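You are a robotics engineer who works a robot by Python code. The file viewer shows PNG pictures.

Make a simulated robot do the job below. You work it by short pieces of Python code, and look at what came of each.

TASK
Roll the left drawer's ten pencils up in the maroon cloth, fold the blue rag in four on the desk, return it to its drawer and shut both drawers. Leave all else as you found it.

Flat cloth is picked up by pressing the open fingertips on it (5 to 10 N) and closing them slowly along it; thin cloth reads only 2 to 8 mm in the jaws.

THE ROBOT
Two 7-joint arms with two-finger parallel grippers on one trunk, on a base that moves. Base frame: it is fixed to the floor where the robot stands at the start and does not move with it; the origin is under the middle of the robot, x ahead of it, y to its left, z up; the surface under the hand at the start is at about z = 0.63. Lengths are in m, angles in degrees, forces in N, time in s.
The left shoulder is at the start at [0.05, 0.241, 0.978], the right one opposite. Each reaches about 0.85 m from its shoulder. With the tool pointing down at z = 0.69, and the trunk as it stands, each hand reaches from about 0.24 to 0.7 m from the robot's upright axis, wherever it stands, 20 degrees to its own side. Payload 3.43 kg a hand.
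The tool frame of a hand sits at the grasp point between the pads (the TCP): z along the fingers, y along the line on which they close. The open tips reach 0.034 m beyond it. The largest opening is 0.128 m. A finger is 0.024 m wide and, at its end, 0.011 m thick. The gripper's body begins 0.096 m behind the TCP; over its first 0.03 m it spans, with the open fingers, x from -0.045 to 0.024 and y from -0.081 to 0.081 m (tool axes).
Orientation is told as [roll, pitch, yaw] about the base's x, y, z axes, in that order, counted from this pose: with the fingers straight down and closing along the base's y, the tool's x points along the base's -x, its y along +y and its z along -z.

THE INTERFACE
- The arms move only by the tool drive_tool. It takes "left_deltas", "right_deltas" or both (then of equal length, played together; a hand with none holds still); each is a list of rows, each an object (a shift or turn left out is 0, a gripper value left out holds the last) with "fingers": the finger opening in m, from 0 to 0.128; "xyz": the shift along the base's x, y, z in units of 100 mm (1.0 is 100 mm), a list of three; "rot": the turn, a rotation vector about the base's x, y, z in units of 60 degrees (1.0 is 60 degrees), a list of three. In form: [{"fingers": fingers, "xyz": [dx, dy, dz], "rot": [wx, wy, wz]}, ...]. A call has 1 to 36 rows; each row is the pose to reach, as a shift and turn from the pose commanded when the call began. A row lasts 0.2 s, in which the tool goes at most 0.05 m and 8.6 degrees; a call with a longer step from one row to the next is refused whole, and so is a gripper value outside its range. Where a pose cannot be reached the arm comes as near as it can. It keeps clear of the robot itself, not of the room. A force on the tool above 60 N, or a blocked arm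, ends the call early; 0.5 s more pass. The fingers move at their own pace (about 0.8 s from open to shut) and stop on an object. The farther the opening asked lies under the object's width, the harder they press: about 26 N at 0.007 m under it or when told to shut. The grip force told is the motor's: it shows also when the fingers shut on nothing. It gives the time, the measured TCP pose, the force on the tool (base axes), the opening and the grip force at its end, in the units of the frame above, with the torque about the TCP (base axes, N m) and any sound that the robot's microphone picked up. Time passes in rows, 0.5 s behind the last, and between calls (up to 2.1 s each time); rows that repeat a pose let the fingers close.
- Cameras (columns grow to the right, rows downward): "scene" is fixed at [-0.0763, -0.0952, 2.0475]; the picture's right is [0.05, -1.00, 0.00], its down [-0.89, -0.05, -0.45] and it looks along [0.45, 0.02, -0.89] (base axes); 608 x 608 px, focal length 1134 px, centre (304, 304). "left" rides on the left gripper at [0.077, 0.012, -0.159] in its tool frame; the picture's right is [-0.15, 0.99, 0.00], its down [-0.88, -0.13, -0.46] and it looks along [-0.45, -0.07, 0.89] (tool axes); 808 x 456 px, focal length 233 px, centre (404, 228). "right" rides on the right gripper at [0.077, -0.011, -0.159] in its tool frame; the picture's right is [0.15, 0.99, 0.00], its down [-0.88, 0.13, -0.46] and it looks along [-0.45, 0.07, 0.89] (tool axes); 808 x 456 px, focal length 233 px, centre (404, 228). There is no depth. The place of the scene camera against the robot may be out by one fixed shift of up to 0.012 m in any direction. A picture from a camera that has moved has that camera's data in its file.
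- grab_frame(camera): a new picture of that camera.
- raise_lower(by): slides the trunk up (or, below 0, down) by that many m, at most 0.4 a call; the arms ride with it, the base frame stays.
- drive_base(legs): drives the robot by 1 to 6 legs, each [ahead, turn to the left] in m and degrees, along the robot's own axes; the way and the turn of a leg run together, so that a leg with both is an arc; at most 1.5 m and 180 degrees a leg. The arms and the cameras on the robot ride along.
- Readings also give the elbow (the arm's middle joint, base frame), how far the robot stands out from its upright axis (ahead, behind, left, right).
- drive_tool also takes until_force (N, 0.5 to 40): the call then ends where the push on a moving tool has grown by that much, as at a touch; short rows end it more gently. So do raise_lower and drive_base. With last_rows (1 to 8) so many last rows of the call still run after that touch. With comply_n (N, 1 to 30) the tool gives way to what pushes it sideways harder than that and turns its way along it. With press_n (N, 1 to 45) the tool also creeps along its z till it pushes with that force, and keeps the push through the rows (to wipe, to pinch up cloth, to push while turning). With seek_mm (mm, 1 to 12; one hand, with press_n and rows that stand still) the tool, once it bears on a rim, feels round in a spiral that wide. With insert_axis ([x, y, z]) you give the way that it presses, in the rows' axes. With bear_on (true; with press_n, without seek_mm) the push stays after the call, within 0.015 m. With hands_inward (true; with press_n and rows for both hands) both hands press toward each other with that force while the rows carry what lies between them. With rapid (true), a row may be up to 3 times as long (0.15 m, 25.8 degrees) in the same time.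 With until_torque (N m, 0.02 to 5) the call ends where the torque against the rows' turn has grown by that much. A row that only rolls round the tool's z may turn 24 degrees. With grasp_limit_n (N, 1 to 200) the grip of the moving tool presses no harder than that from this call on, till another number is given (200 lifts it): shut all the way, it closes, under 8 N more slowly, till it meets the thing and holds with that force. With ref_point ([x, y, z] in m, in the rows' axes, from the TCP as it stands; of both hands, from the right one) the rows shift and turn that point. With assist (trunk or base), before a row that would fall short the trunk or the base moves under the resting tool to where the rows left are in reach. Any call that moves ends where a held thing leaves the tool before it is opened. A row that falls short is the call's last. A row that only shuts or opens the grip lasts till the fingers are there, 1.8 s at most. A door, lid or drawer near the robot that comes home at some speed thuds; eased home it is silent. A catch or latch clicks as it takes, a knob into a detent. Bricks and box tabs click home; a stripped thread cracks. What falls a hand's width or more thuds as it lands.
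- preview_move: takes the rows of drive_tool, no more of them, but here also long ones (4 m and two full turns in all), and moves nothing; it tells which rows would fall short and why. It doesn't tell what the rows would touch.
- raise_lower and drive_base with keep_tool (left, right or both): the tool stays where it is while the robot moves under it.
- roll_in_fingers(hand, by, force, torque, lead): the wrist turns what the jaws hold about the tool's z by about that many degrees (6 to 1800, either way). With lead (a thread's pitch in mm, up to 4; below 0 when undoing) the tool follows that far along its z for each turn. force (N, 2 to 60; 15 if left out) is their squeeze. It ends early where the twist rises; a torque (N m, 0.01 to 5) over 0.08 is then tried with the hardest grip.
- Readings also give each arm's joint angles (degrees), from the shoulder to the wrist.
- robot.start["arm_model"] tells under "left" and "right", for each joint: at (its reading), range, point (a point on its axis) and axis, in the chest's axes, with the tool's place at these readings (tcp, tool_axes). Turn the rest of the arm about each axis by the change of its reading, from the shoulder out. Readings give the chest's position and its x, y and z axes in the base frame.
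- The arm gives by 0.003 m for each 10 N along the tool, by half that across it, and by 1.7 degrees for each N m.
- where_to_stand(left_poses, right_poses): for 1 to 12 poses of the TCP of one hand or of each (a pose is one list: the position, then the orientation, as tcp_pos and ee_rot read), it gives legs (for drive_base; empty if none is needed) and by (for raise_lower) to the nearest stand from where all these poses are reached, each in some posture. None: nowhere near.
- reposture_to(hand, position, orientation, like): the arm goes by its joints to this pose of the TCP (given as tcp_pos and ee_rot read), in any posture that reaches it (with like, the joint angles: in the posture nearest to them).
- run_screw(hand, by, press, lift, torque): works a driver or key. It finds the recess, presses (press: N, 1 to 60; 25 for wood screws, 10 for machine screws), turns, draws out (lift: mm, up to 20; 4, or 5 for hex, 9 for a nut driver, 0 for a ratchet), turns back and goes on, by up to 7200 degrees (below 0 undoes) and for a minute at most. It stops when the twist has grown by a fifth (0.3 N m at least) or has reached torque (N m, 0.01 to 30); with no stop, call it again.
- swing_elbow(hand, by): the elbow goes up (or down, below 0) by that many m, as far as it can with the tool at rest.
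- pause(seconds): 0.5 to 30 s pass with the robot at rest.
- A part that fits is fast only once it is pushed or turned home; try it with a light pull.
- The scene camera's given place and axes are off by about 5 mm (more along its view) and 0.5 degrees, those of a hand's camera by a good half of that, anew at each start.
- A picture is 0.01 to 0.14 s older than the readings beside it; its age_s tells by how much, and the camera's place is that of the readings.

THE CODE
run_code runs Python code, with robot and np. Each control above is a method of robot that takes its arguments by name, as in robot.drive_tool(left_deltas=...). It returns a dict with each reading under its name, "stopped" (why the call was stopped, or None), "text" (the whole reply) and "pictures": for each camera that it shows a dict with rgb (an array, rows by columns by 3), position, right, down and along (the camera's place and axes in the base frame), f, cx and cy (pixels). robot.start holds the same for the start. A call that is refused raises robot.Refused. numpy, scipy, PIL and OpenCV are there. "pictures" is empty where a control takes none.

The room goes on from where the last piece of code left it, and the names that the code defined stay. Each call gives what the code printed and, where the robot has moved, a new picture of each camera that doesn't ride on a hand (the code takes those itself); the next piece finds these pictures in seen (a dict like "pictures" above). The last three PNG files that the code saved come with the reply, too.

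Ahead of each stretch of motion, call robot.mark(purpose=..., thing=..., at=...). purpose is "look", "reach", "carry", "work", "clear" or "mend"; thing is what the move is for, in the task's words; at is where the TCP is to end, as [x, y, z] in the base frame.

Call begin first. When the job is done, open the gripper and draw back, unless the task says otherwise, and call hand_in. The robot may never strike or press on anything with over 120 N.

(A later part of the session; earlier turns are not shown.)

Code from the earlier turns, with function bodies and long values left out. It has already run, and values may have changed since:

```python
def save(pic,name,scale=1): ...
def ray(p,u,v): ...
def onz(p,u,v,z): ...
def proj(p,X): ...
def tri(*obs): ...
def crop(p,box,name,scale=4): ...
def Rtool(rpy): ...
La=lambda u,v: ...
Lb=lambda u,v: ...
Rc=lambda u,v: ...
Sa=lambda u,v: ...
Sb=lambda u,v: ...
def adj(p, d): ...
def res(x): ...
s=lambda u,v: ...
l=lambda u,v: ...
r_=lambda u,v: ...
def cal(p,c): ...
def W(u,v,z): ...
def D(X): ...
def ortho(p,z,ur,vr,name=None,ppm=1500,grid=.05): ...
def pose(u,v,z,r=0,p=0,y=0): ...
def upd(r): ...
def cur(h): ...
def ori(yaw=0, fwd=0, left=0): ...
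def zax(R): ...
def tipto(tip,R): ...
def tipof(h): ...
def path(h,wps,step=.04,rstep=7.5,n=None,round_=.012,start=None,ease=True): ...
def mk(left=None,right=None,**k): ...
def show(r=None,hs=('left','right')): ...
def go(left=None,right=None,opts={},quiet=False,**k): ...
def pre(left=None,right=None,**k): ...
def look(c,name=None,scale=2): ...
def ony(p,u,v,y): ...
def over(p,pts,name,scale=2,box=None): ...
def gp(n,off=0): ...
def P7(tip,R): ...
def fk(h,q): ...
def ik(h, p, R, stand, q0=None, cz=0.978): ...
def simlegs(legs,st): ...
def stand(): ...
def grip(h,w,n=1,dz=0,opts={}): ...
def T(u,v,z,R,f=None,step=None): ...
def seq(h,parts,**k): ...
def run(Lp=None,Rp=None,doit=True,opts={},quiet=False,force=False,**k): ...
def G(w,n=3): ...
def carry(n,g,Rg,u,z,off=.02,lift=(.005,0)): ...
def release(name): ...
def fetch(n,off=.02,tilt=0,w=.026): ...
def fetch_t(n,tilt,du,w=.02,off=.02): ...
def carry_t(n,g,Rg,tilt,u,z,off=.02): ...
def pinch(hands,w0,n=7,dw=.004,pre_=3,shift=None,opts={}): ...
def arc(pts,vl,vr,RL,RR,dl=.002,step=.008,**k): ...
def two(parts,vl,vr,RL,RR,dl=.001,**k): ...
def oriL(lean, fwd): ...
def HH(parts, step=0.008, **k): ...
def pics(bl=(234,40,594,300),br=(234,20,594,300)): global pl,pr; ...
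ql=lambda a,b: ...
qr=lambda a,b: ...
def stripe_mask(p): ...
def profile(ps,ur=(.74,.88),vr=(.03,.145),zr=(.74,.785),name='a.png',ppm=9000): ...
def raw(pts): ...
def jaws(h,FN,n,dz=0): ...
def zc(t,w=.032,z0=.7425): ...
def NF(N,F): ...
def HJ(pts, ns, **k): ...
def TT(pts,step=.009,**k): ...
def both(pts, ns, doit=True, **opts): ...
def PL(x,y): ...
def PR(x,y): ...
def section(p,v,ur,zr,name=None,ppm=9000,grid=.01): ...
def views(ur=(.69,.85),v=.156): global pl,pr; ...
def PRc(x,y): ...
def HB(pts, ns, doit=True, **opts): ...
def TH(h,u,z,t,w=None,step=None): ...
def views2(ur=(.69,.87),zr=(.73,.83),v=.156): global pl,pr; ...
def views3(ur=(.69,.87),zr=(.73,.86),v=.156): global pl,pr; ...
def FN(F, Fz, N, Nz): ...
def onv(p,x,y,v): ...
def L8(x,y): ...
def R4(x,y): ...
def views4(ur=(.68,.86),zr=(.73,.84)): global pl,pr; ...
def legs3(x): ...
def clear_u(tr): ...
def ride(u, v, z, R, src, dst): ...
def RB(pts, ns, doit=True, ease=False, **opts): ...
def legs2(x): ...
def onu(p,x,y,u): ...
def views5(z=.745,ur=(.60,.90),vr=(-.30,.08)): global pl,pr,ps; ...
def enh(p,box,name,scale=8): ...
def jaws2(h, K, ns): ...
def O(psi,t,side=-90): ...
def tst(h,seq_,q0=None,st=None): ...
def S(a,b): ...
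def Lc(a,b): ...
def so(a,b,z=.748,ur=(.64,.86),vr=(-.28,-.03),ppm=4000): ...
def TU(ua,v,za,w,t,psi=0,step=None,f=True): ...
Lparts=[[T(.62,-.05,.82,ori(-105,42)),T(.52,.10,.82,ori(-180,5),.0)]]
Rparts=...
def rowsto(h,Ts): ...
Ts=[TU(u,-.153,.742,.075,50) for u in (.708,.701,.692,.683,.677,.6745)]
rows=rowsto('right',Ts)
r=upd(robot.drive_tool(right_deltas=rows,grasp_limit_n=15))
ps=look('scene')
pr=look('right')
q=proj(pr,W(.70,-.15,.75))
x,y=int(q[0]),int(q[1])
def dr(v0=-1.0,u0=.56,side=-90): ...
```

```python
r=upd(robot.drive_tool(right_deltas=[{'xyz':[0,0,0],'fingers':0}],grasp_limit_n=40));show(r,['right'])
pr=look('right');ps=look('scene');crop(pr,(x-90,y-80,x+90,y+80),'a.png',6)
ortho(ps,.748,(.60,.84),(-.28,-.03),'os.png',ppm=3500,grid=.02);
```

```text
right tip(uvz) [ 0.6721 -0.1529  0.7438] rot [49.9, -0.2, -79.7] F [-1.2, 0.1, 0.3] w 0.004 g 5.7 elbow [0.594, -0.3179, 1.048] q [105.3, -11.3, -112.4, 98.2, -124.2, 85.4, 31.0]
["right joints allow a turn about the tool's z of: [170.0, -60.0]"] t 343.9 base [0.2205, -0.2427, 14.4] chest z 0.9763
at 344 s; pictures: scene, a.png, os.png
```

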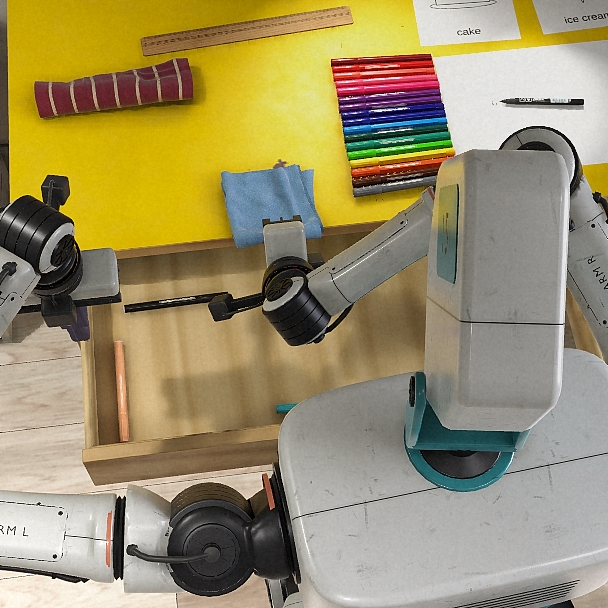

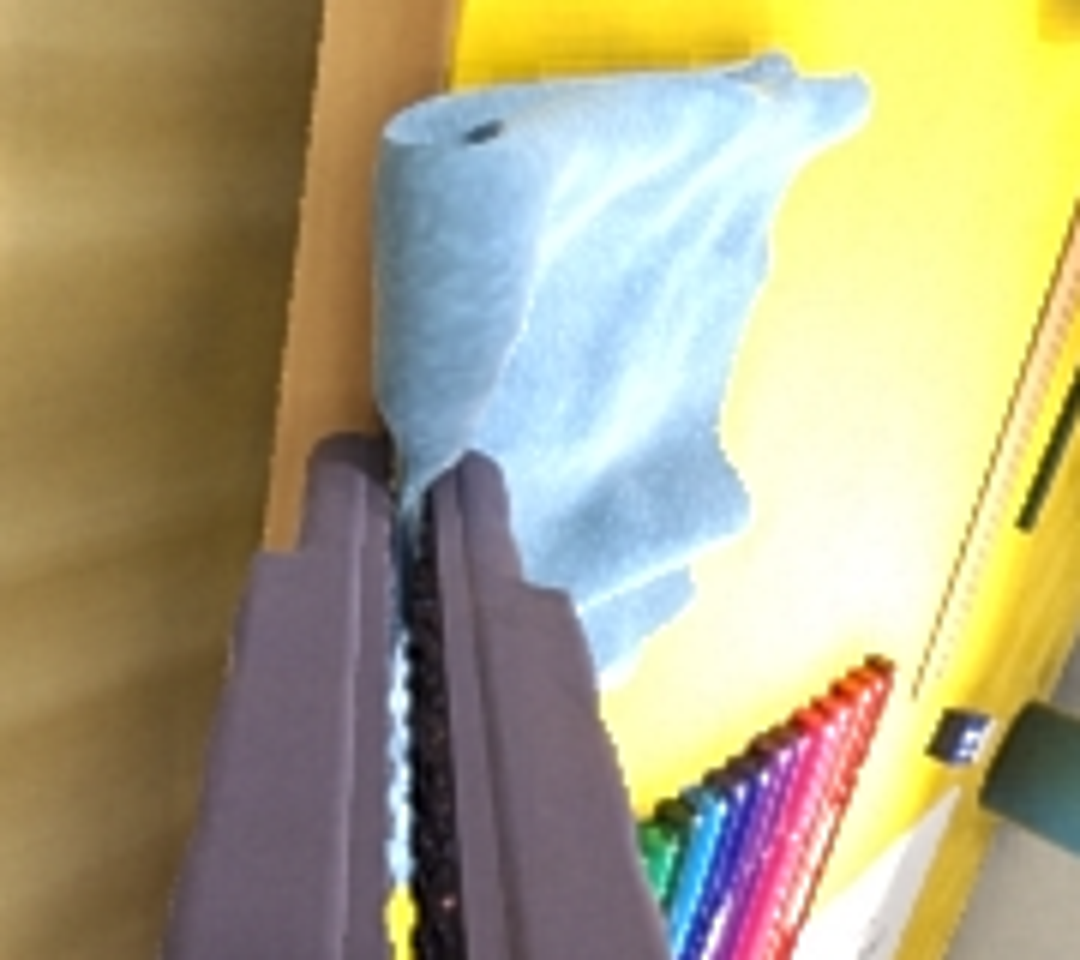

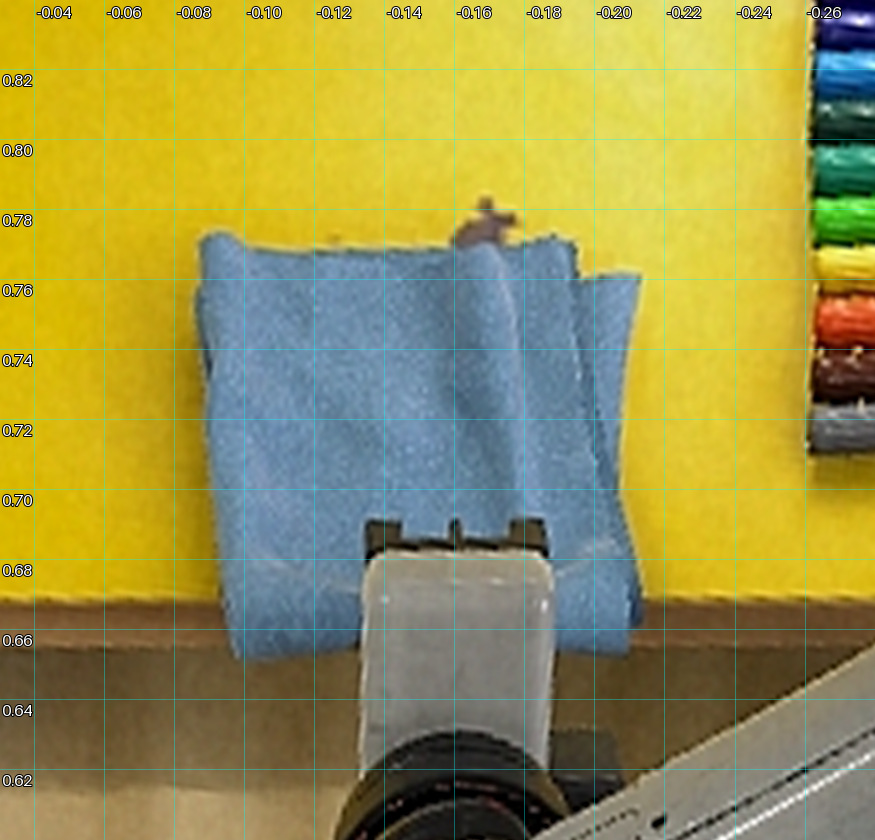

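```python
parts=[G(0,1),[T(.676,-.153,.765,O(0,46),0,.013),T(.695,-.16,.865,O(0,24),0,.03),T(.62,-.30,.89,O(-10,14),0),T(.575,-.75,.88,O(-60,10),0),T(.555,-1.07,.83,O(-90,18),0)]]
robot.mark(purpose='carry',thing='blue rag',at=parts[-1][-1][0].round(3).tolist())
r=run(None,parts,opts={'grasp_limit_n':40},step=.043)
if r:
    pr=look('right');ps=look('scene');save(pr,'a.png',2);ortho(pr,.631,(.36,.76),(-1.22,-.76),'or.png',ppm=2200,grid=.02)
```

```text
right tip(uvz) [ 0.5546 -1.0705  0.8293] rot [17.9, -0.2, -169.9] F [-1.3, -0.6, -0.8] w 0.0036 g 4.5 elbow [0.455, -0.75, 1.013] q [134.0, 82.2, -119.1, 48.2, -111.1, 94.8, -34.4]
["right joints allow a turn about the tool's z of: [200.0, -130.0]"] t 350.6 base [0.2205, -0.2427, 14.4] chest z 0.9789
at 352 s; pictures: scene, a.png, or.png
```

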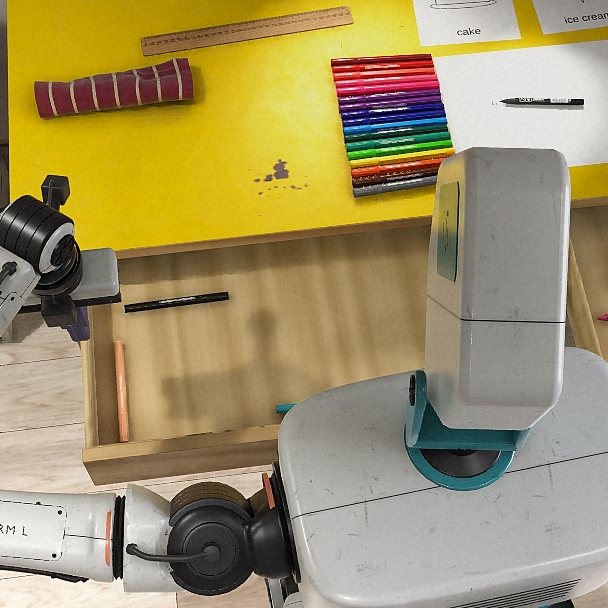

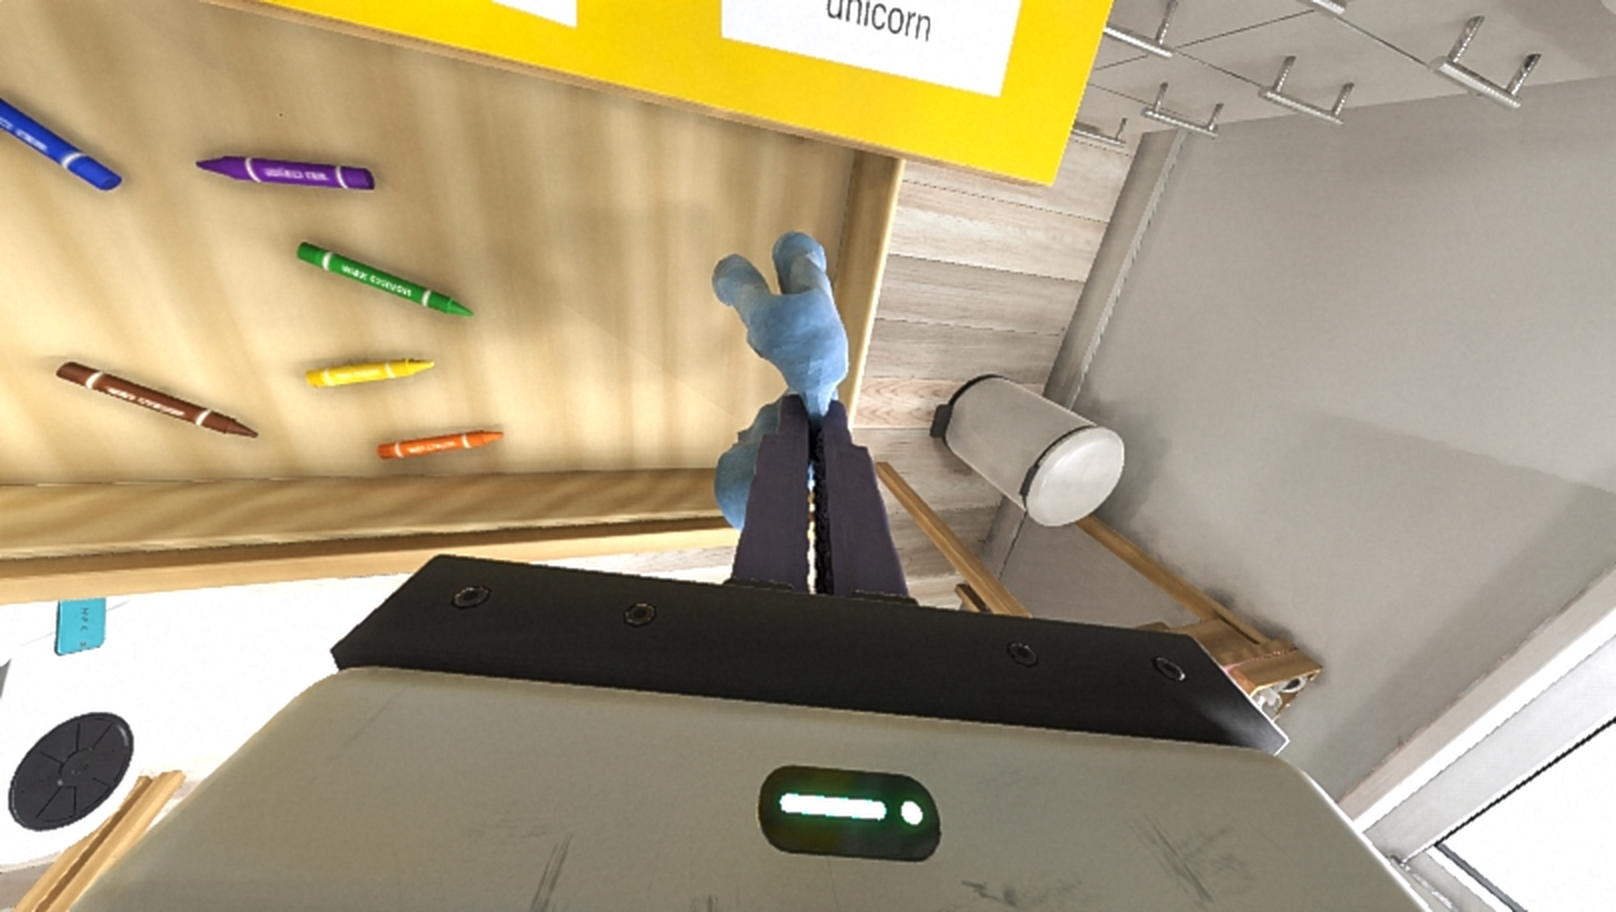

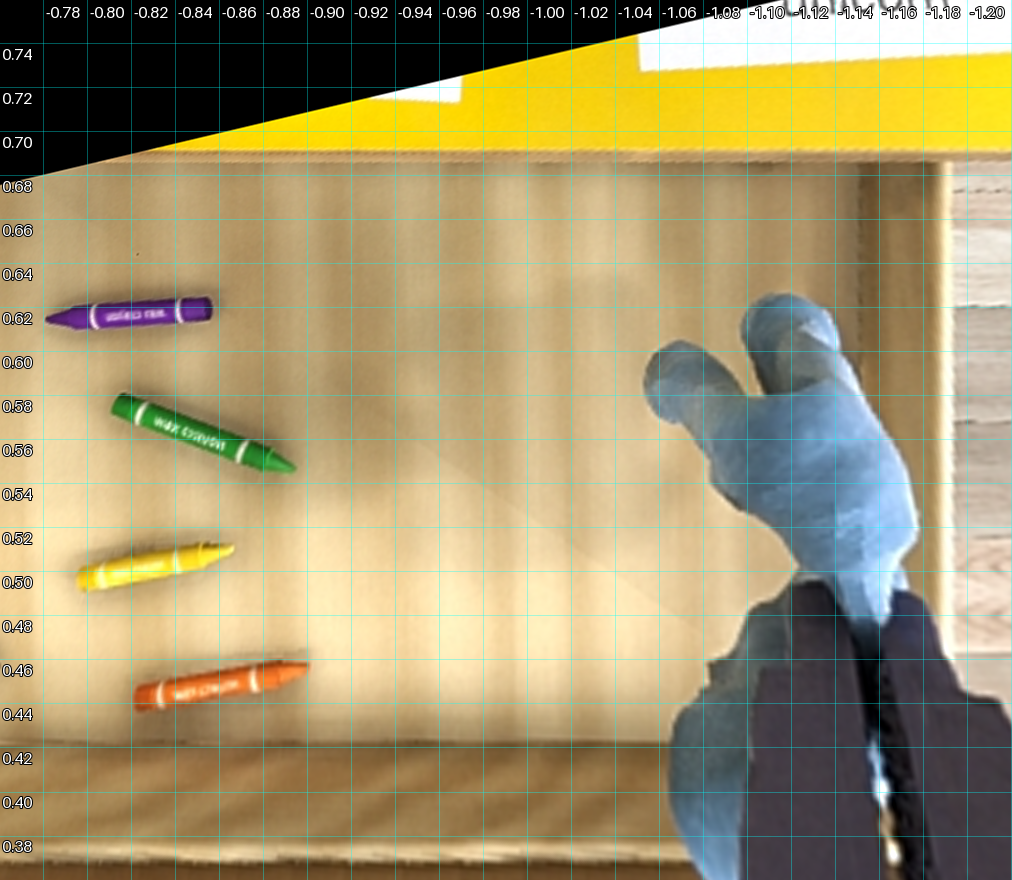

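```python
vf=-.968;u0=.555;zf=.630
pts=[T(u0,vf-.135,zf+.135,O(-90,21),0,.03)]+[T(u0,vf-s_,zf+h_,O(-90,t),0) for s_,h_,t in [(.14,.105,22),(.10,.097,24),(.065,.08,32),(.035,.056,42),(.012,.031,48),(0,.019,52)]]
robot.mark(purpose='carry',thing='blue rag',at=pts[-1][0].round(3).tolist())
r=run(None,[pts],step=.014,round_=.005)
if r:
    pr=look('right');q=proj(pr,W(.555,-1.0,.64));x,y=int(q[0]),int(q[1]);crop(pr,(x-130,y-100,x+130,y+100),'a.png',5);ortho(pr,.638,(.42,.70),(-1.16,-.84),'or.png',ppm=3000,grid=.02)
```

```text
right tip(uvz) [ 0.5552 -0.9671  0.6487] rot [52.3, 0.1, -170.2] F [-0.9, -1.0, -0.1] w 0.0036 g 4.4 elbow [0.445, -0.756, 0.968] q [99.9, 86.1, -130.9, 100.2, -143.6, 85.5, 35.8]
["right joints allow a turn about the tool's z of: [130.0, -210.0]"] t 356.4 base [0.2205, -0.2427, 14.4] chest z 0.9745
at 357 s; pictures: scene, a.png, or.png
```

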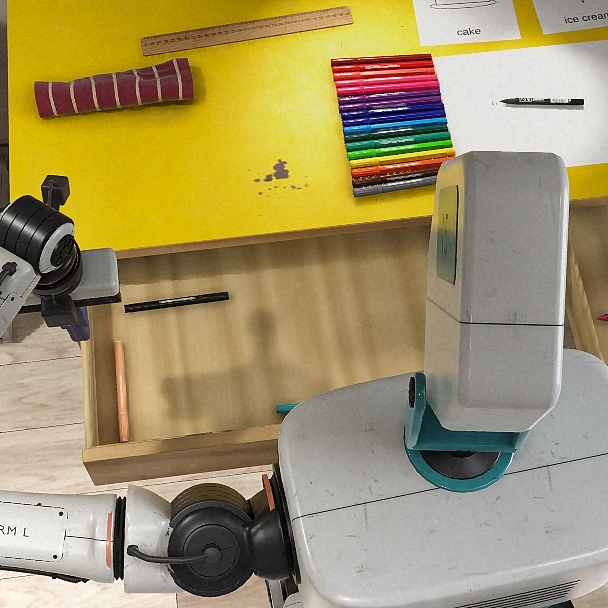

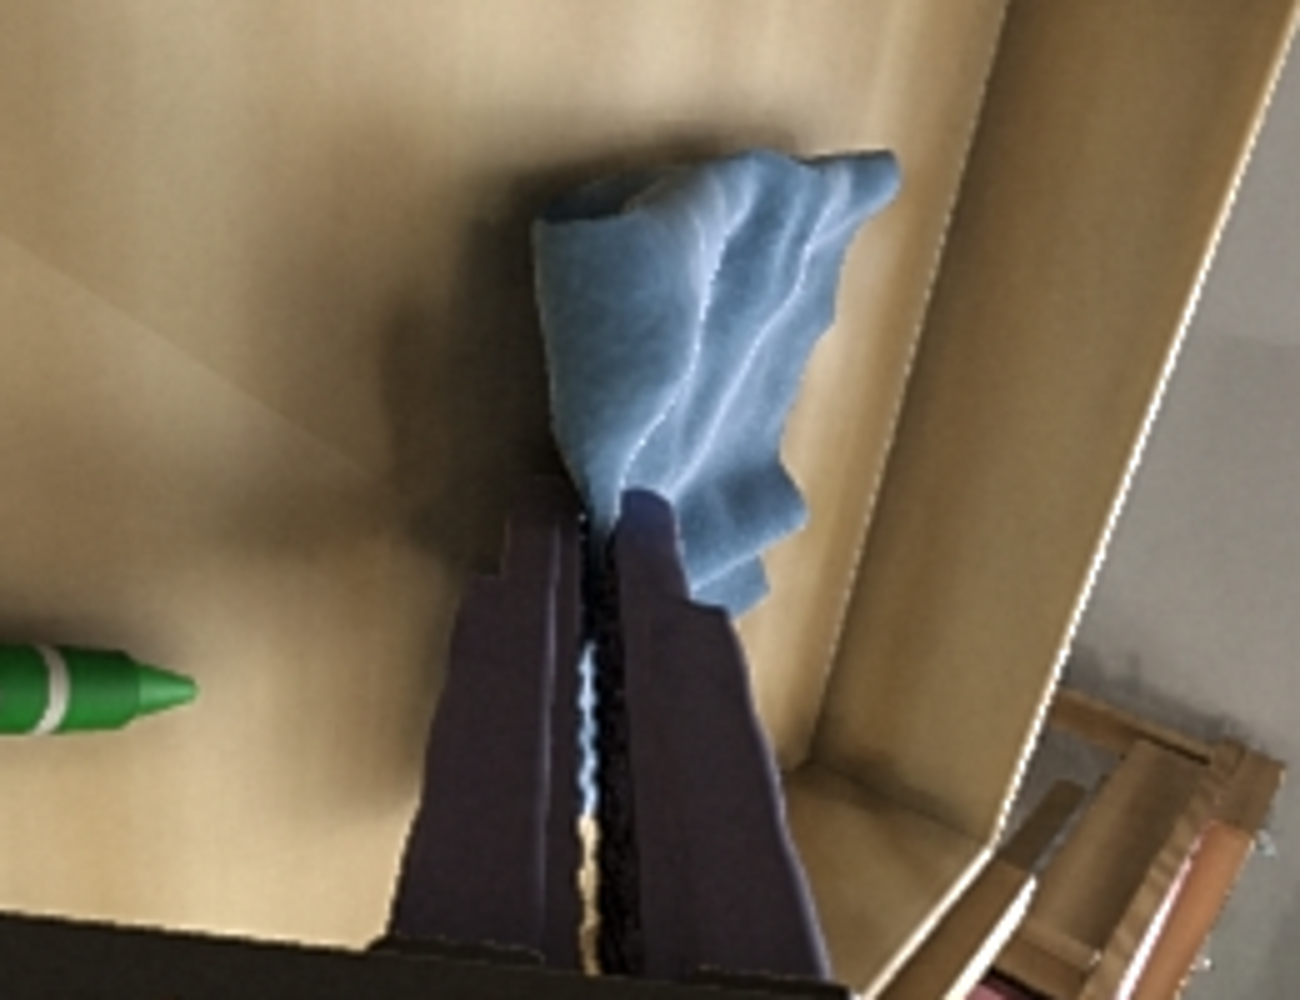

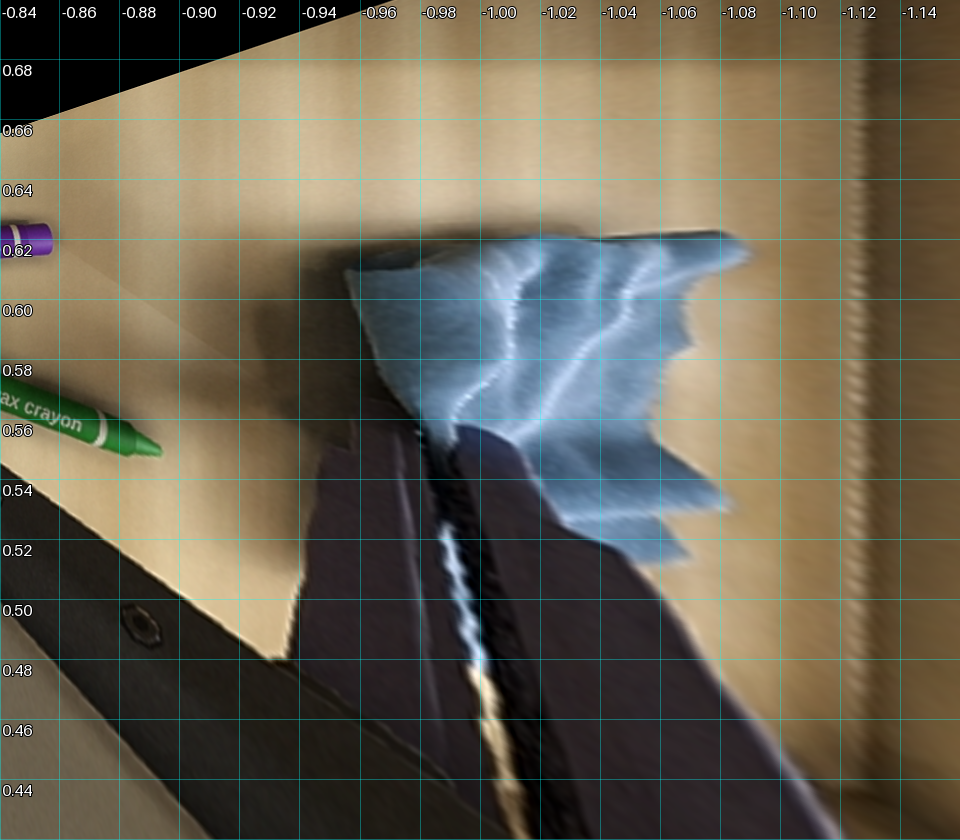

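```python
t0=D(tipof('right'));R_=cur('right')[1]
Ts=[T(t0[0],t0[1]-p[0],t0[2]+p[1],R_,p[2] if len(p)>2 else None) for p in [(.003,.004,.018),(.007,.011,.034),(.007,.012,.036),(0,.012),(-.012,.012),(-.027,.017),(-.038,.028)]]
Ts+=[T(.552,-.922,.70,O(-90,46)),T(.546,-.922,.722,O(-90,39)),T(.538,-.927,.742,O(-90,32)),T(.528,-.935,.758,O(-90,25)),T(.518,-.943,.769,O(-90,18)),T(.511,-.948,.775,O(-90,13)),T(.508,-.95,.777,O(-90,11))]
rows=rowsto('right',Ts);t=robot.preview_move(right_deltas=rows)['text'];print(t)
if 'every row' in t:
    robot.mark(purpose='clear',thing='blue rag',at=Ts[-1][0].round(3).tolist())
    r=upd(robot.drive_tool(right_deltas=rows));show(r,['right'])
    pr=look('right');save(pr,'a.png',2);ortho(pr,.637,(.46,.66),(-1.12,-.88),'or.png',ppm=4000,grid=.02)
```

```text
every row is in reach
right tip(uvz) [ 0.5085 -0.9497  0.7781] rot [10.9, 0.0, -169.9] F [-2.0, -0.5, -0.7] w 0.0356 g 0.1 elbow [0.37, -0.775, 0.955] q [113.5, 101.7, -95.3, 87.5, -106.7, 105.1, -13.7]
["right joints allow a turn about the tool's z of: [180.0, -160.0]"] t 362.4 base [0.2205, -0.2427, 14.4] chest z 0.9745
at 362 s; pictures: scene, a.png, or.png
```

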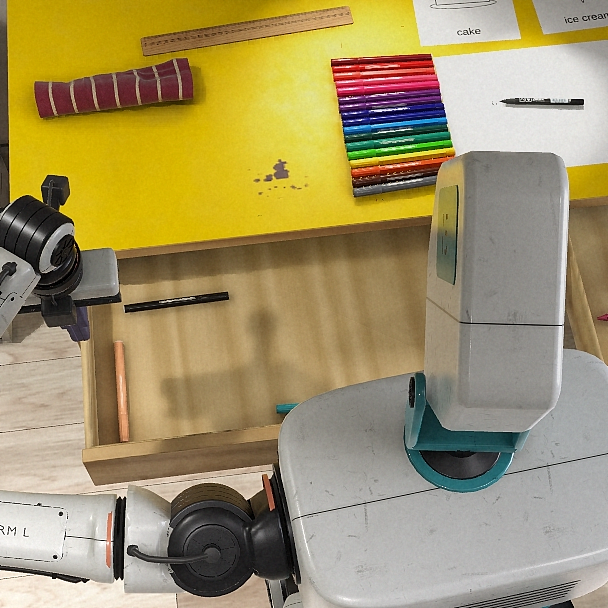

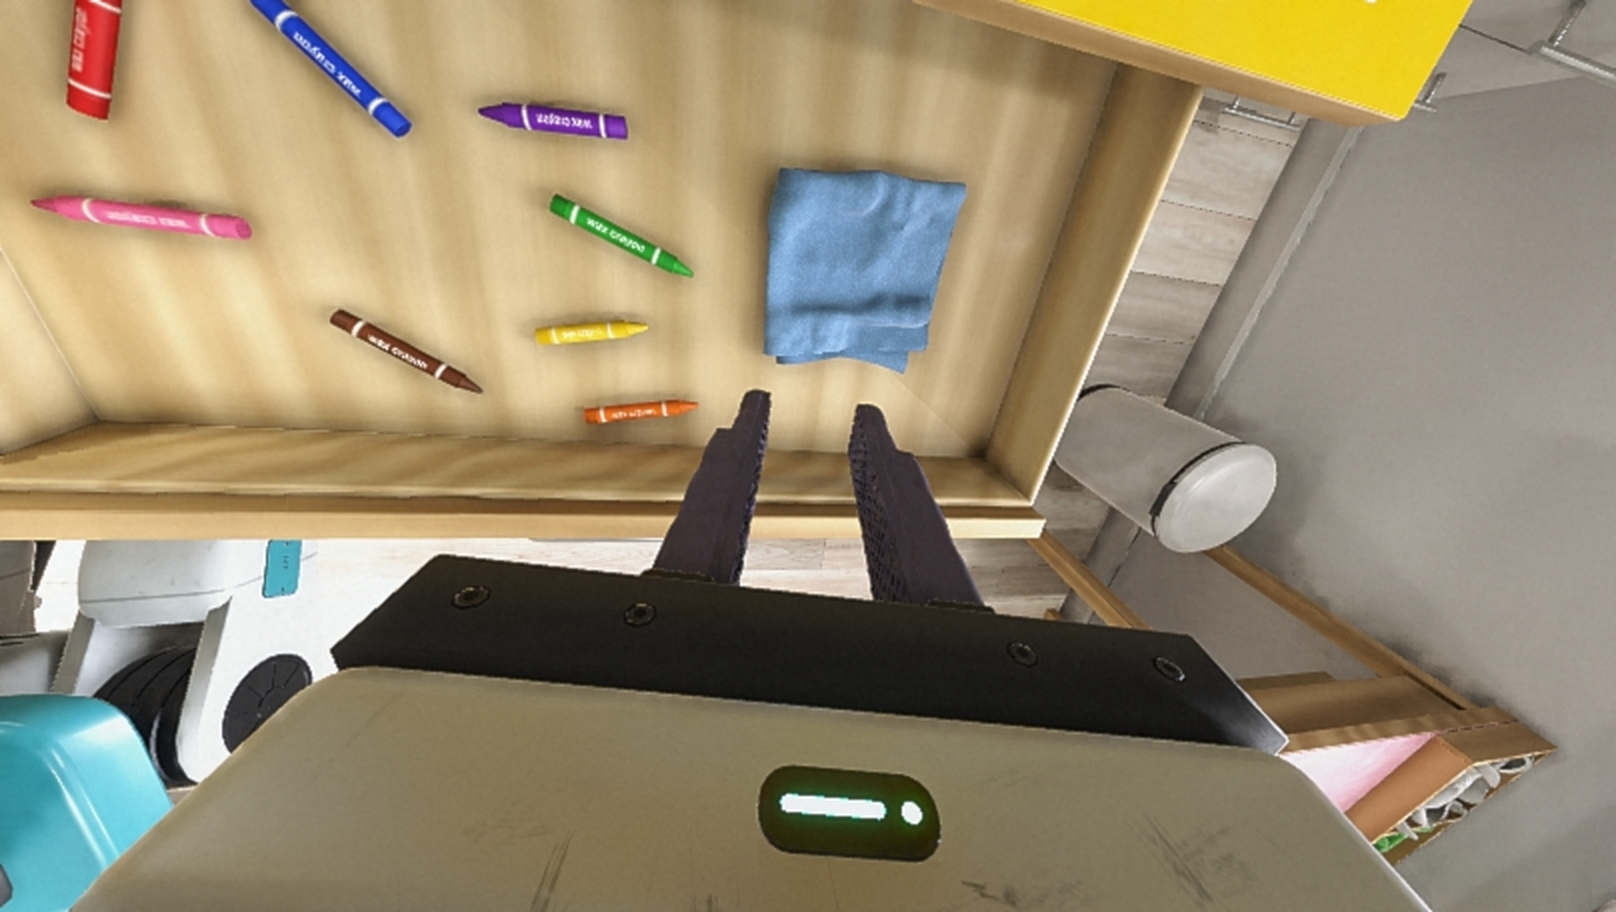

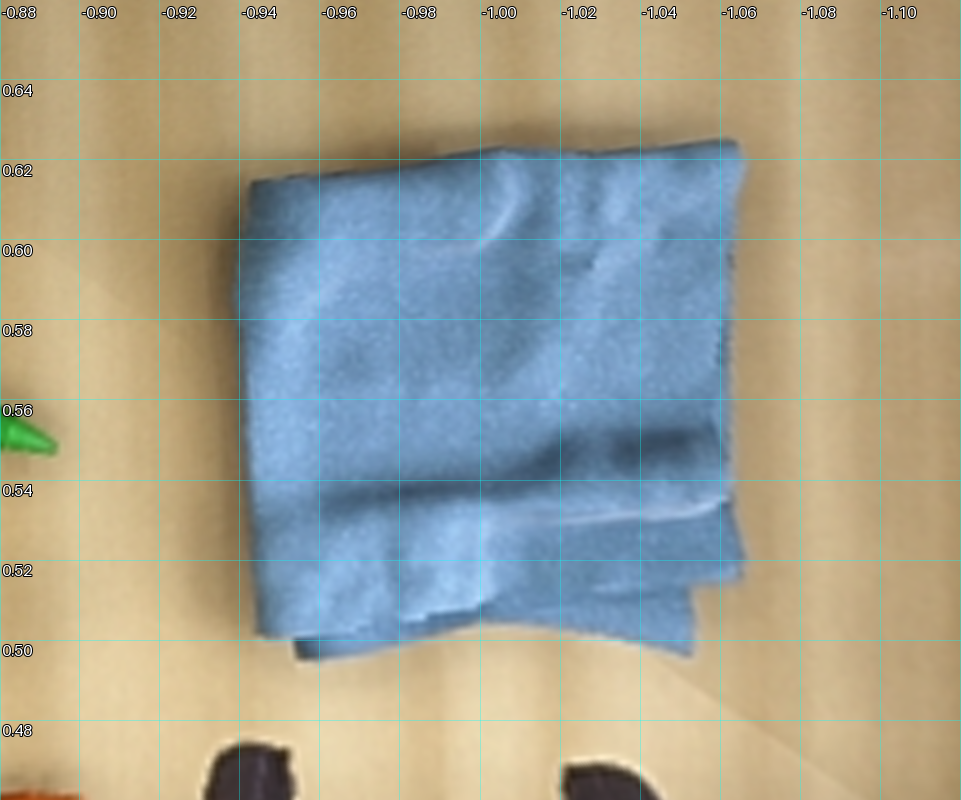

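```python
prA=pr
acc=np.mean([look('right')['rgb'].astype(float) for _ in range(6)],0);prA=dict(pr);prA['rgb']=acc.round().astype('u1')
crop(prA,(370,70,500,200),'a.png',8);enh(prA,(370,70,500,200),'b.png',8)
print(D(pr['position']))
ortho(prA,.711,(.30,.50),(-1.22,-.70),'c.png',ppm=2500,grid=.02);
```

```text
[ 0.58771856 -0.90222372  0.96297614]
at 362 s; pictures: a.png, b.png, c.png
```

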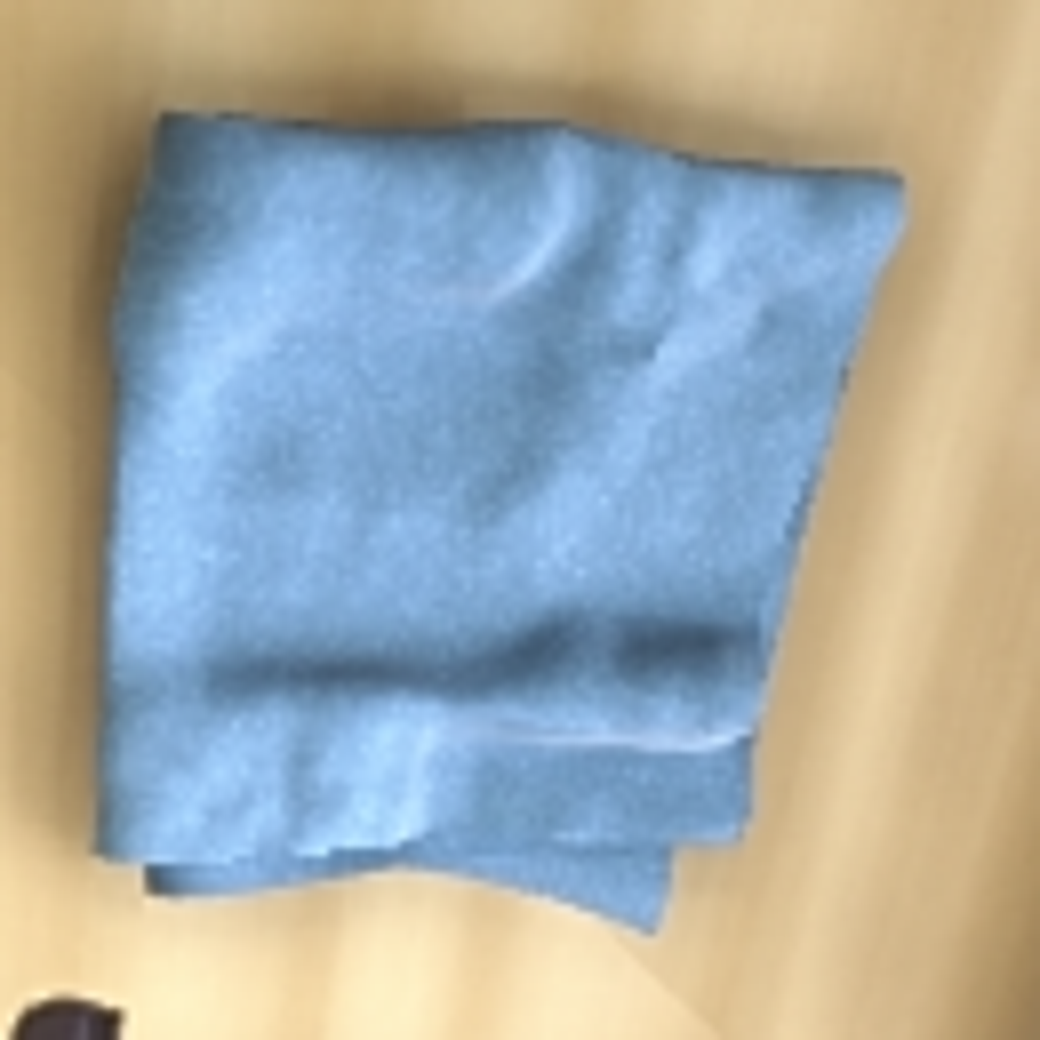

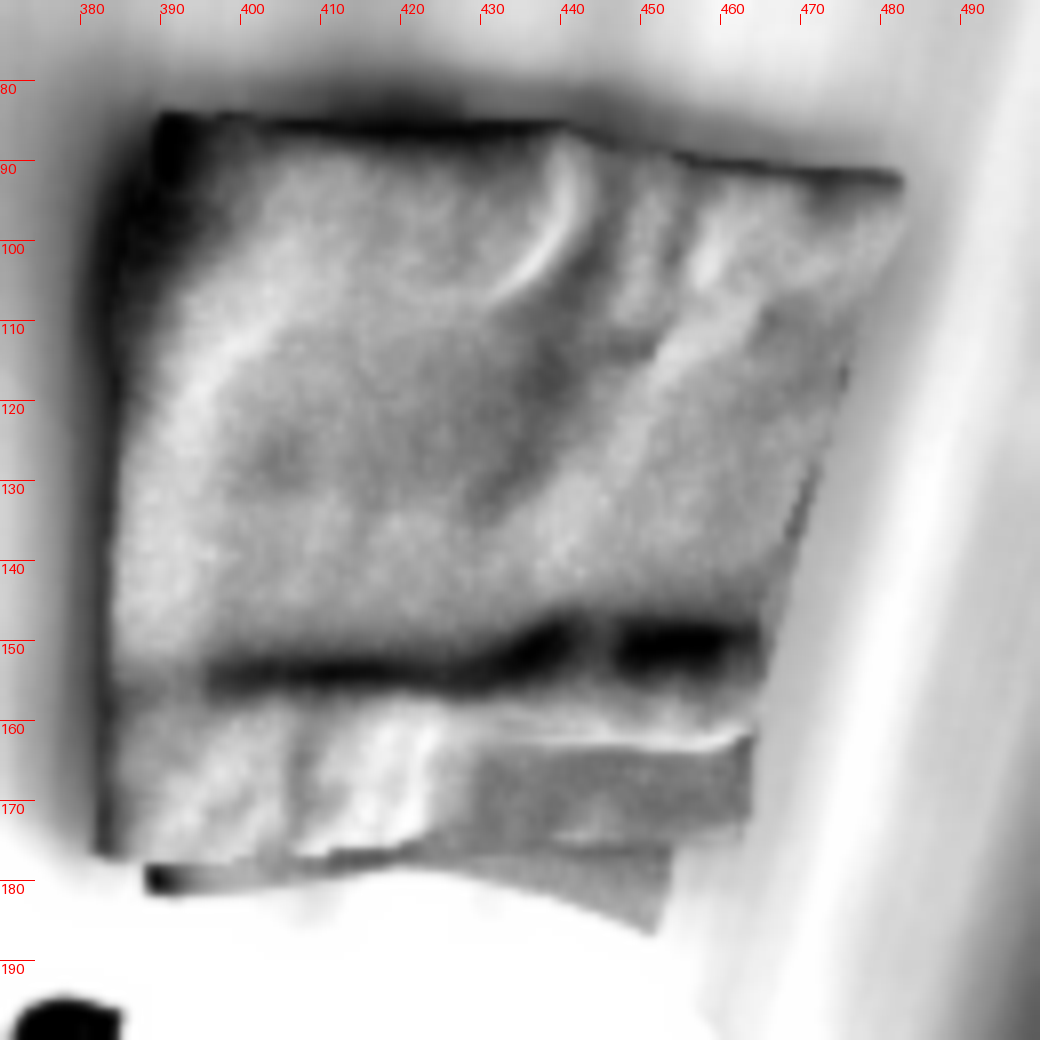

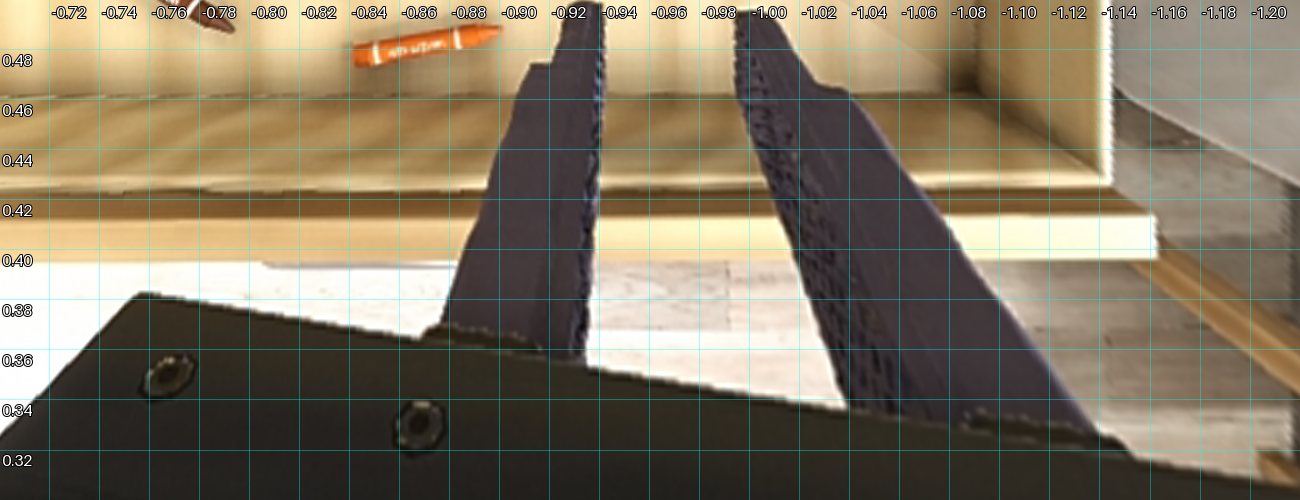

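```python
def TC(uc,v,zc,t,f=None,step=None):
    return T(uc-.012*np.cos(np.radians(t)),v,zc-.012*np.sin(np.radians(t)),ori(-180,t),f,step)
VL,VR=-.188,-.854
La=[[T(.41,-.10,.775,ori(-180,0)),TC(.389,VL,.738,0),TC(.391,VL,.697,0,None,.02)]]
Ra=[[T(.41,-.885,.768,ori(-180,20),0),TC(.384,VR,.73,25,0),TC(.391,VR,.697,25,0,.02)]]
# preview of approach plus the whole push
run([La[0]+[TC(.46,VL,.696,10),TC(.53,VL,.695,26),TC(.60,VL,.694,42),TC(.70,VL,.692,55)]],[Ra[0]+[TC(.53,VR,.695,40),TC(.70,VR,.692,55)]],doit=False)
pl=look('left');save(pl,'a.png',2)
```

```text
PREVIEW {'left': 21, 'right': 16} left hand would fall short: row 7, 8 (row 7: joint 4 at its end (1 is at the shoulder); short by 0.019 m and 0.0 degrees; another posture of the arm reaches the last pose; with assist the robot looks for a place from which the rows are in reach)
right hand would fall short: row 6, 7, 8 (row 6: joint 2 at its end (1 is at the shoulder); short by 0.023 m and 1.0 degrees; another posture of the arm reaches the last pose; with assist the robot looks for a place from which the rows are in reach)
at 362 s; pictures: scene, a.png
```

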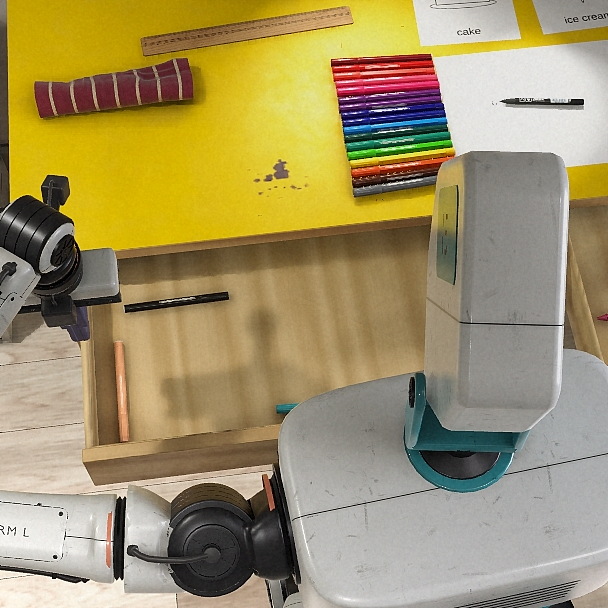

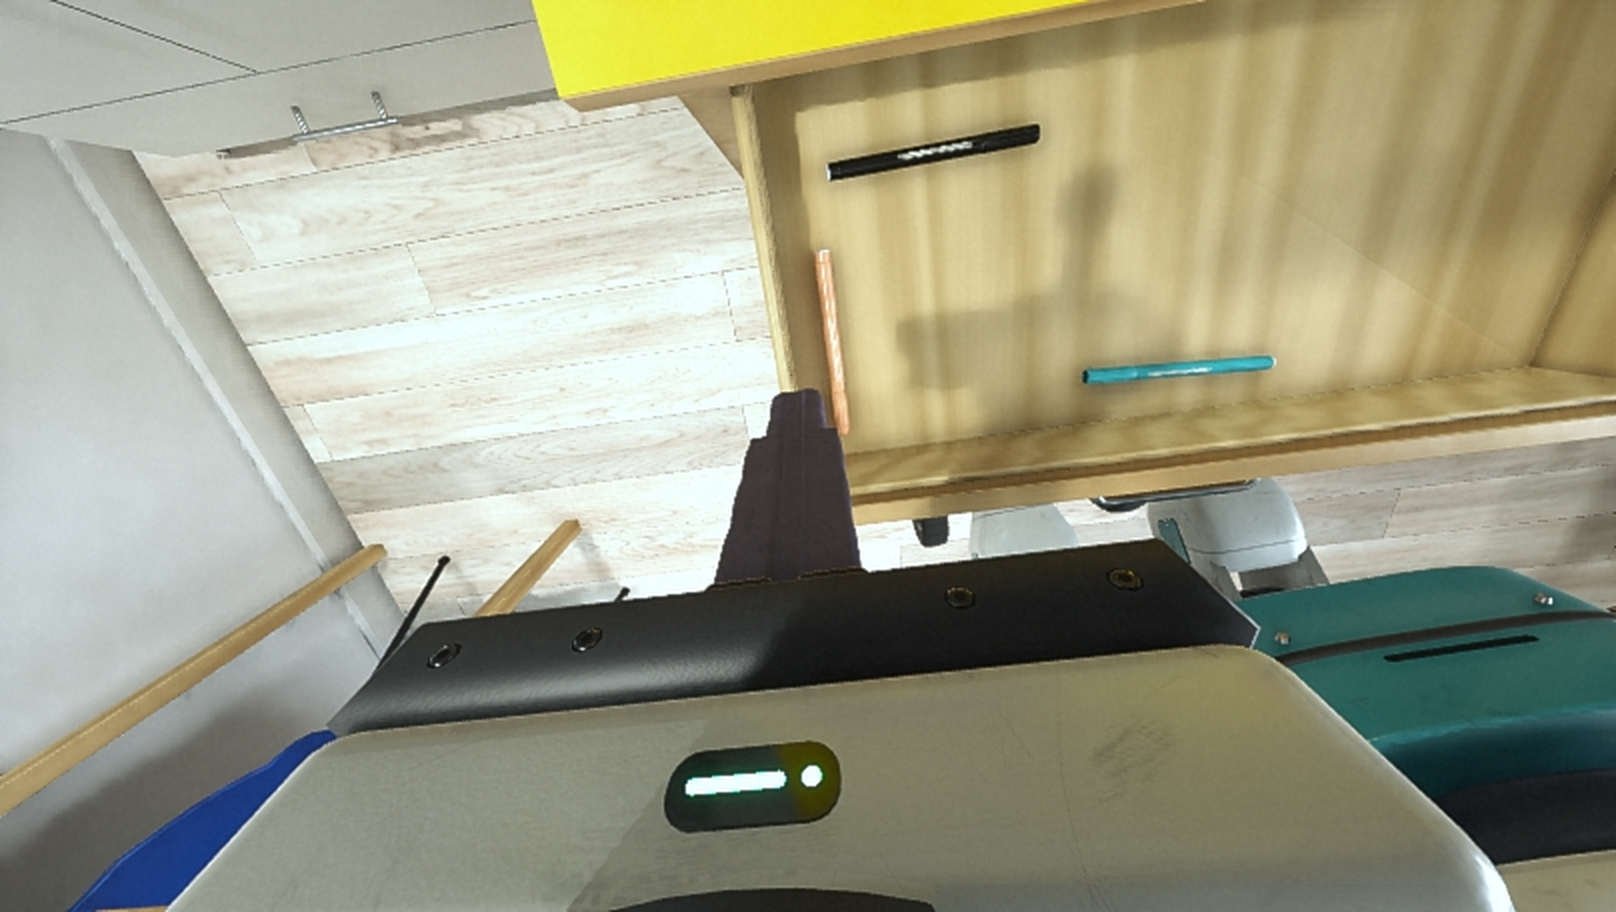

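```python
robot.mark(purpose='reach',thing='both drawers',at=(cur('right')[0]+W(-.11,-.008,0)).round(3).tolist())
r=upd(robot.drive_base(legs=[[-.11,0]]));show(r);print(stand())
pl=look('left');pr=look('right');ps=look('scene')
ortho(pr,.711,(.30,.50),(-1.20,-.66),'or.png',ppm=2500,grid=.02);ortho(pl,.711,(.30,.50),(-.36,.18),'ol.png',ppm=2500,grid=.02);ortho(ps,.711,(.30,.50),(-.36,.18),'os.png',ppm=2500,grid=.02)
La=[[TC(.40,-.10,.775,10),TC(.389,VL,.738,15),TC(.391,VL,.697,15,None,.02)]]
Ra=[[TC(.386,VR-.02,.745,22,0),TC(.391,VR,.697,25,0,.02)]]
run([La[0]+[TC(.53,VL,.695,35),TC(.70,VL,.692,55)]],[Ra[0]+[TC(.53,VR,.695,40),TC(.70,VR,.692,55)]],doit=False)
```

```text
left tip(uvz) [0.4112 0.0915 0.8201] rot [-0.1, 5.1, -169.9] F [0.6, 0.2, 1.0] w 0.0 g 19.6 elbow [0.102, 0.281, 1.014] q [121.0, 77.9, -101.1, 120.2, 102.1, -99.4, -141.6]
right tip(uvz) [ 0.3993 -0.9589  0.7777] rot [10.9, 0.2, -169.9] F [-1.9, -1.2, 0.5] w 0.0356 g 0.1 elbow [0.263, -0.802, 0.955] q [113.4, 101.9, -95.3, 87.5, -106.8, 104.8, -13.7]
[] t 363.7 base [0.117, -0.2705, 14.2] chest z 0.9745
(np.float64(0.0683), np.float64(-0.2867), 4.2)
PREVIEW {'left': 19, 'right': 16} every row is in reach
at 364 s; pictures: scene, or.png, ol.png, os.png
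```

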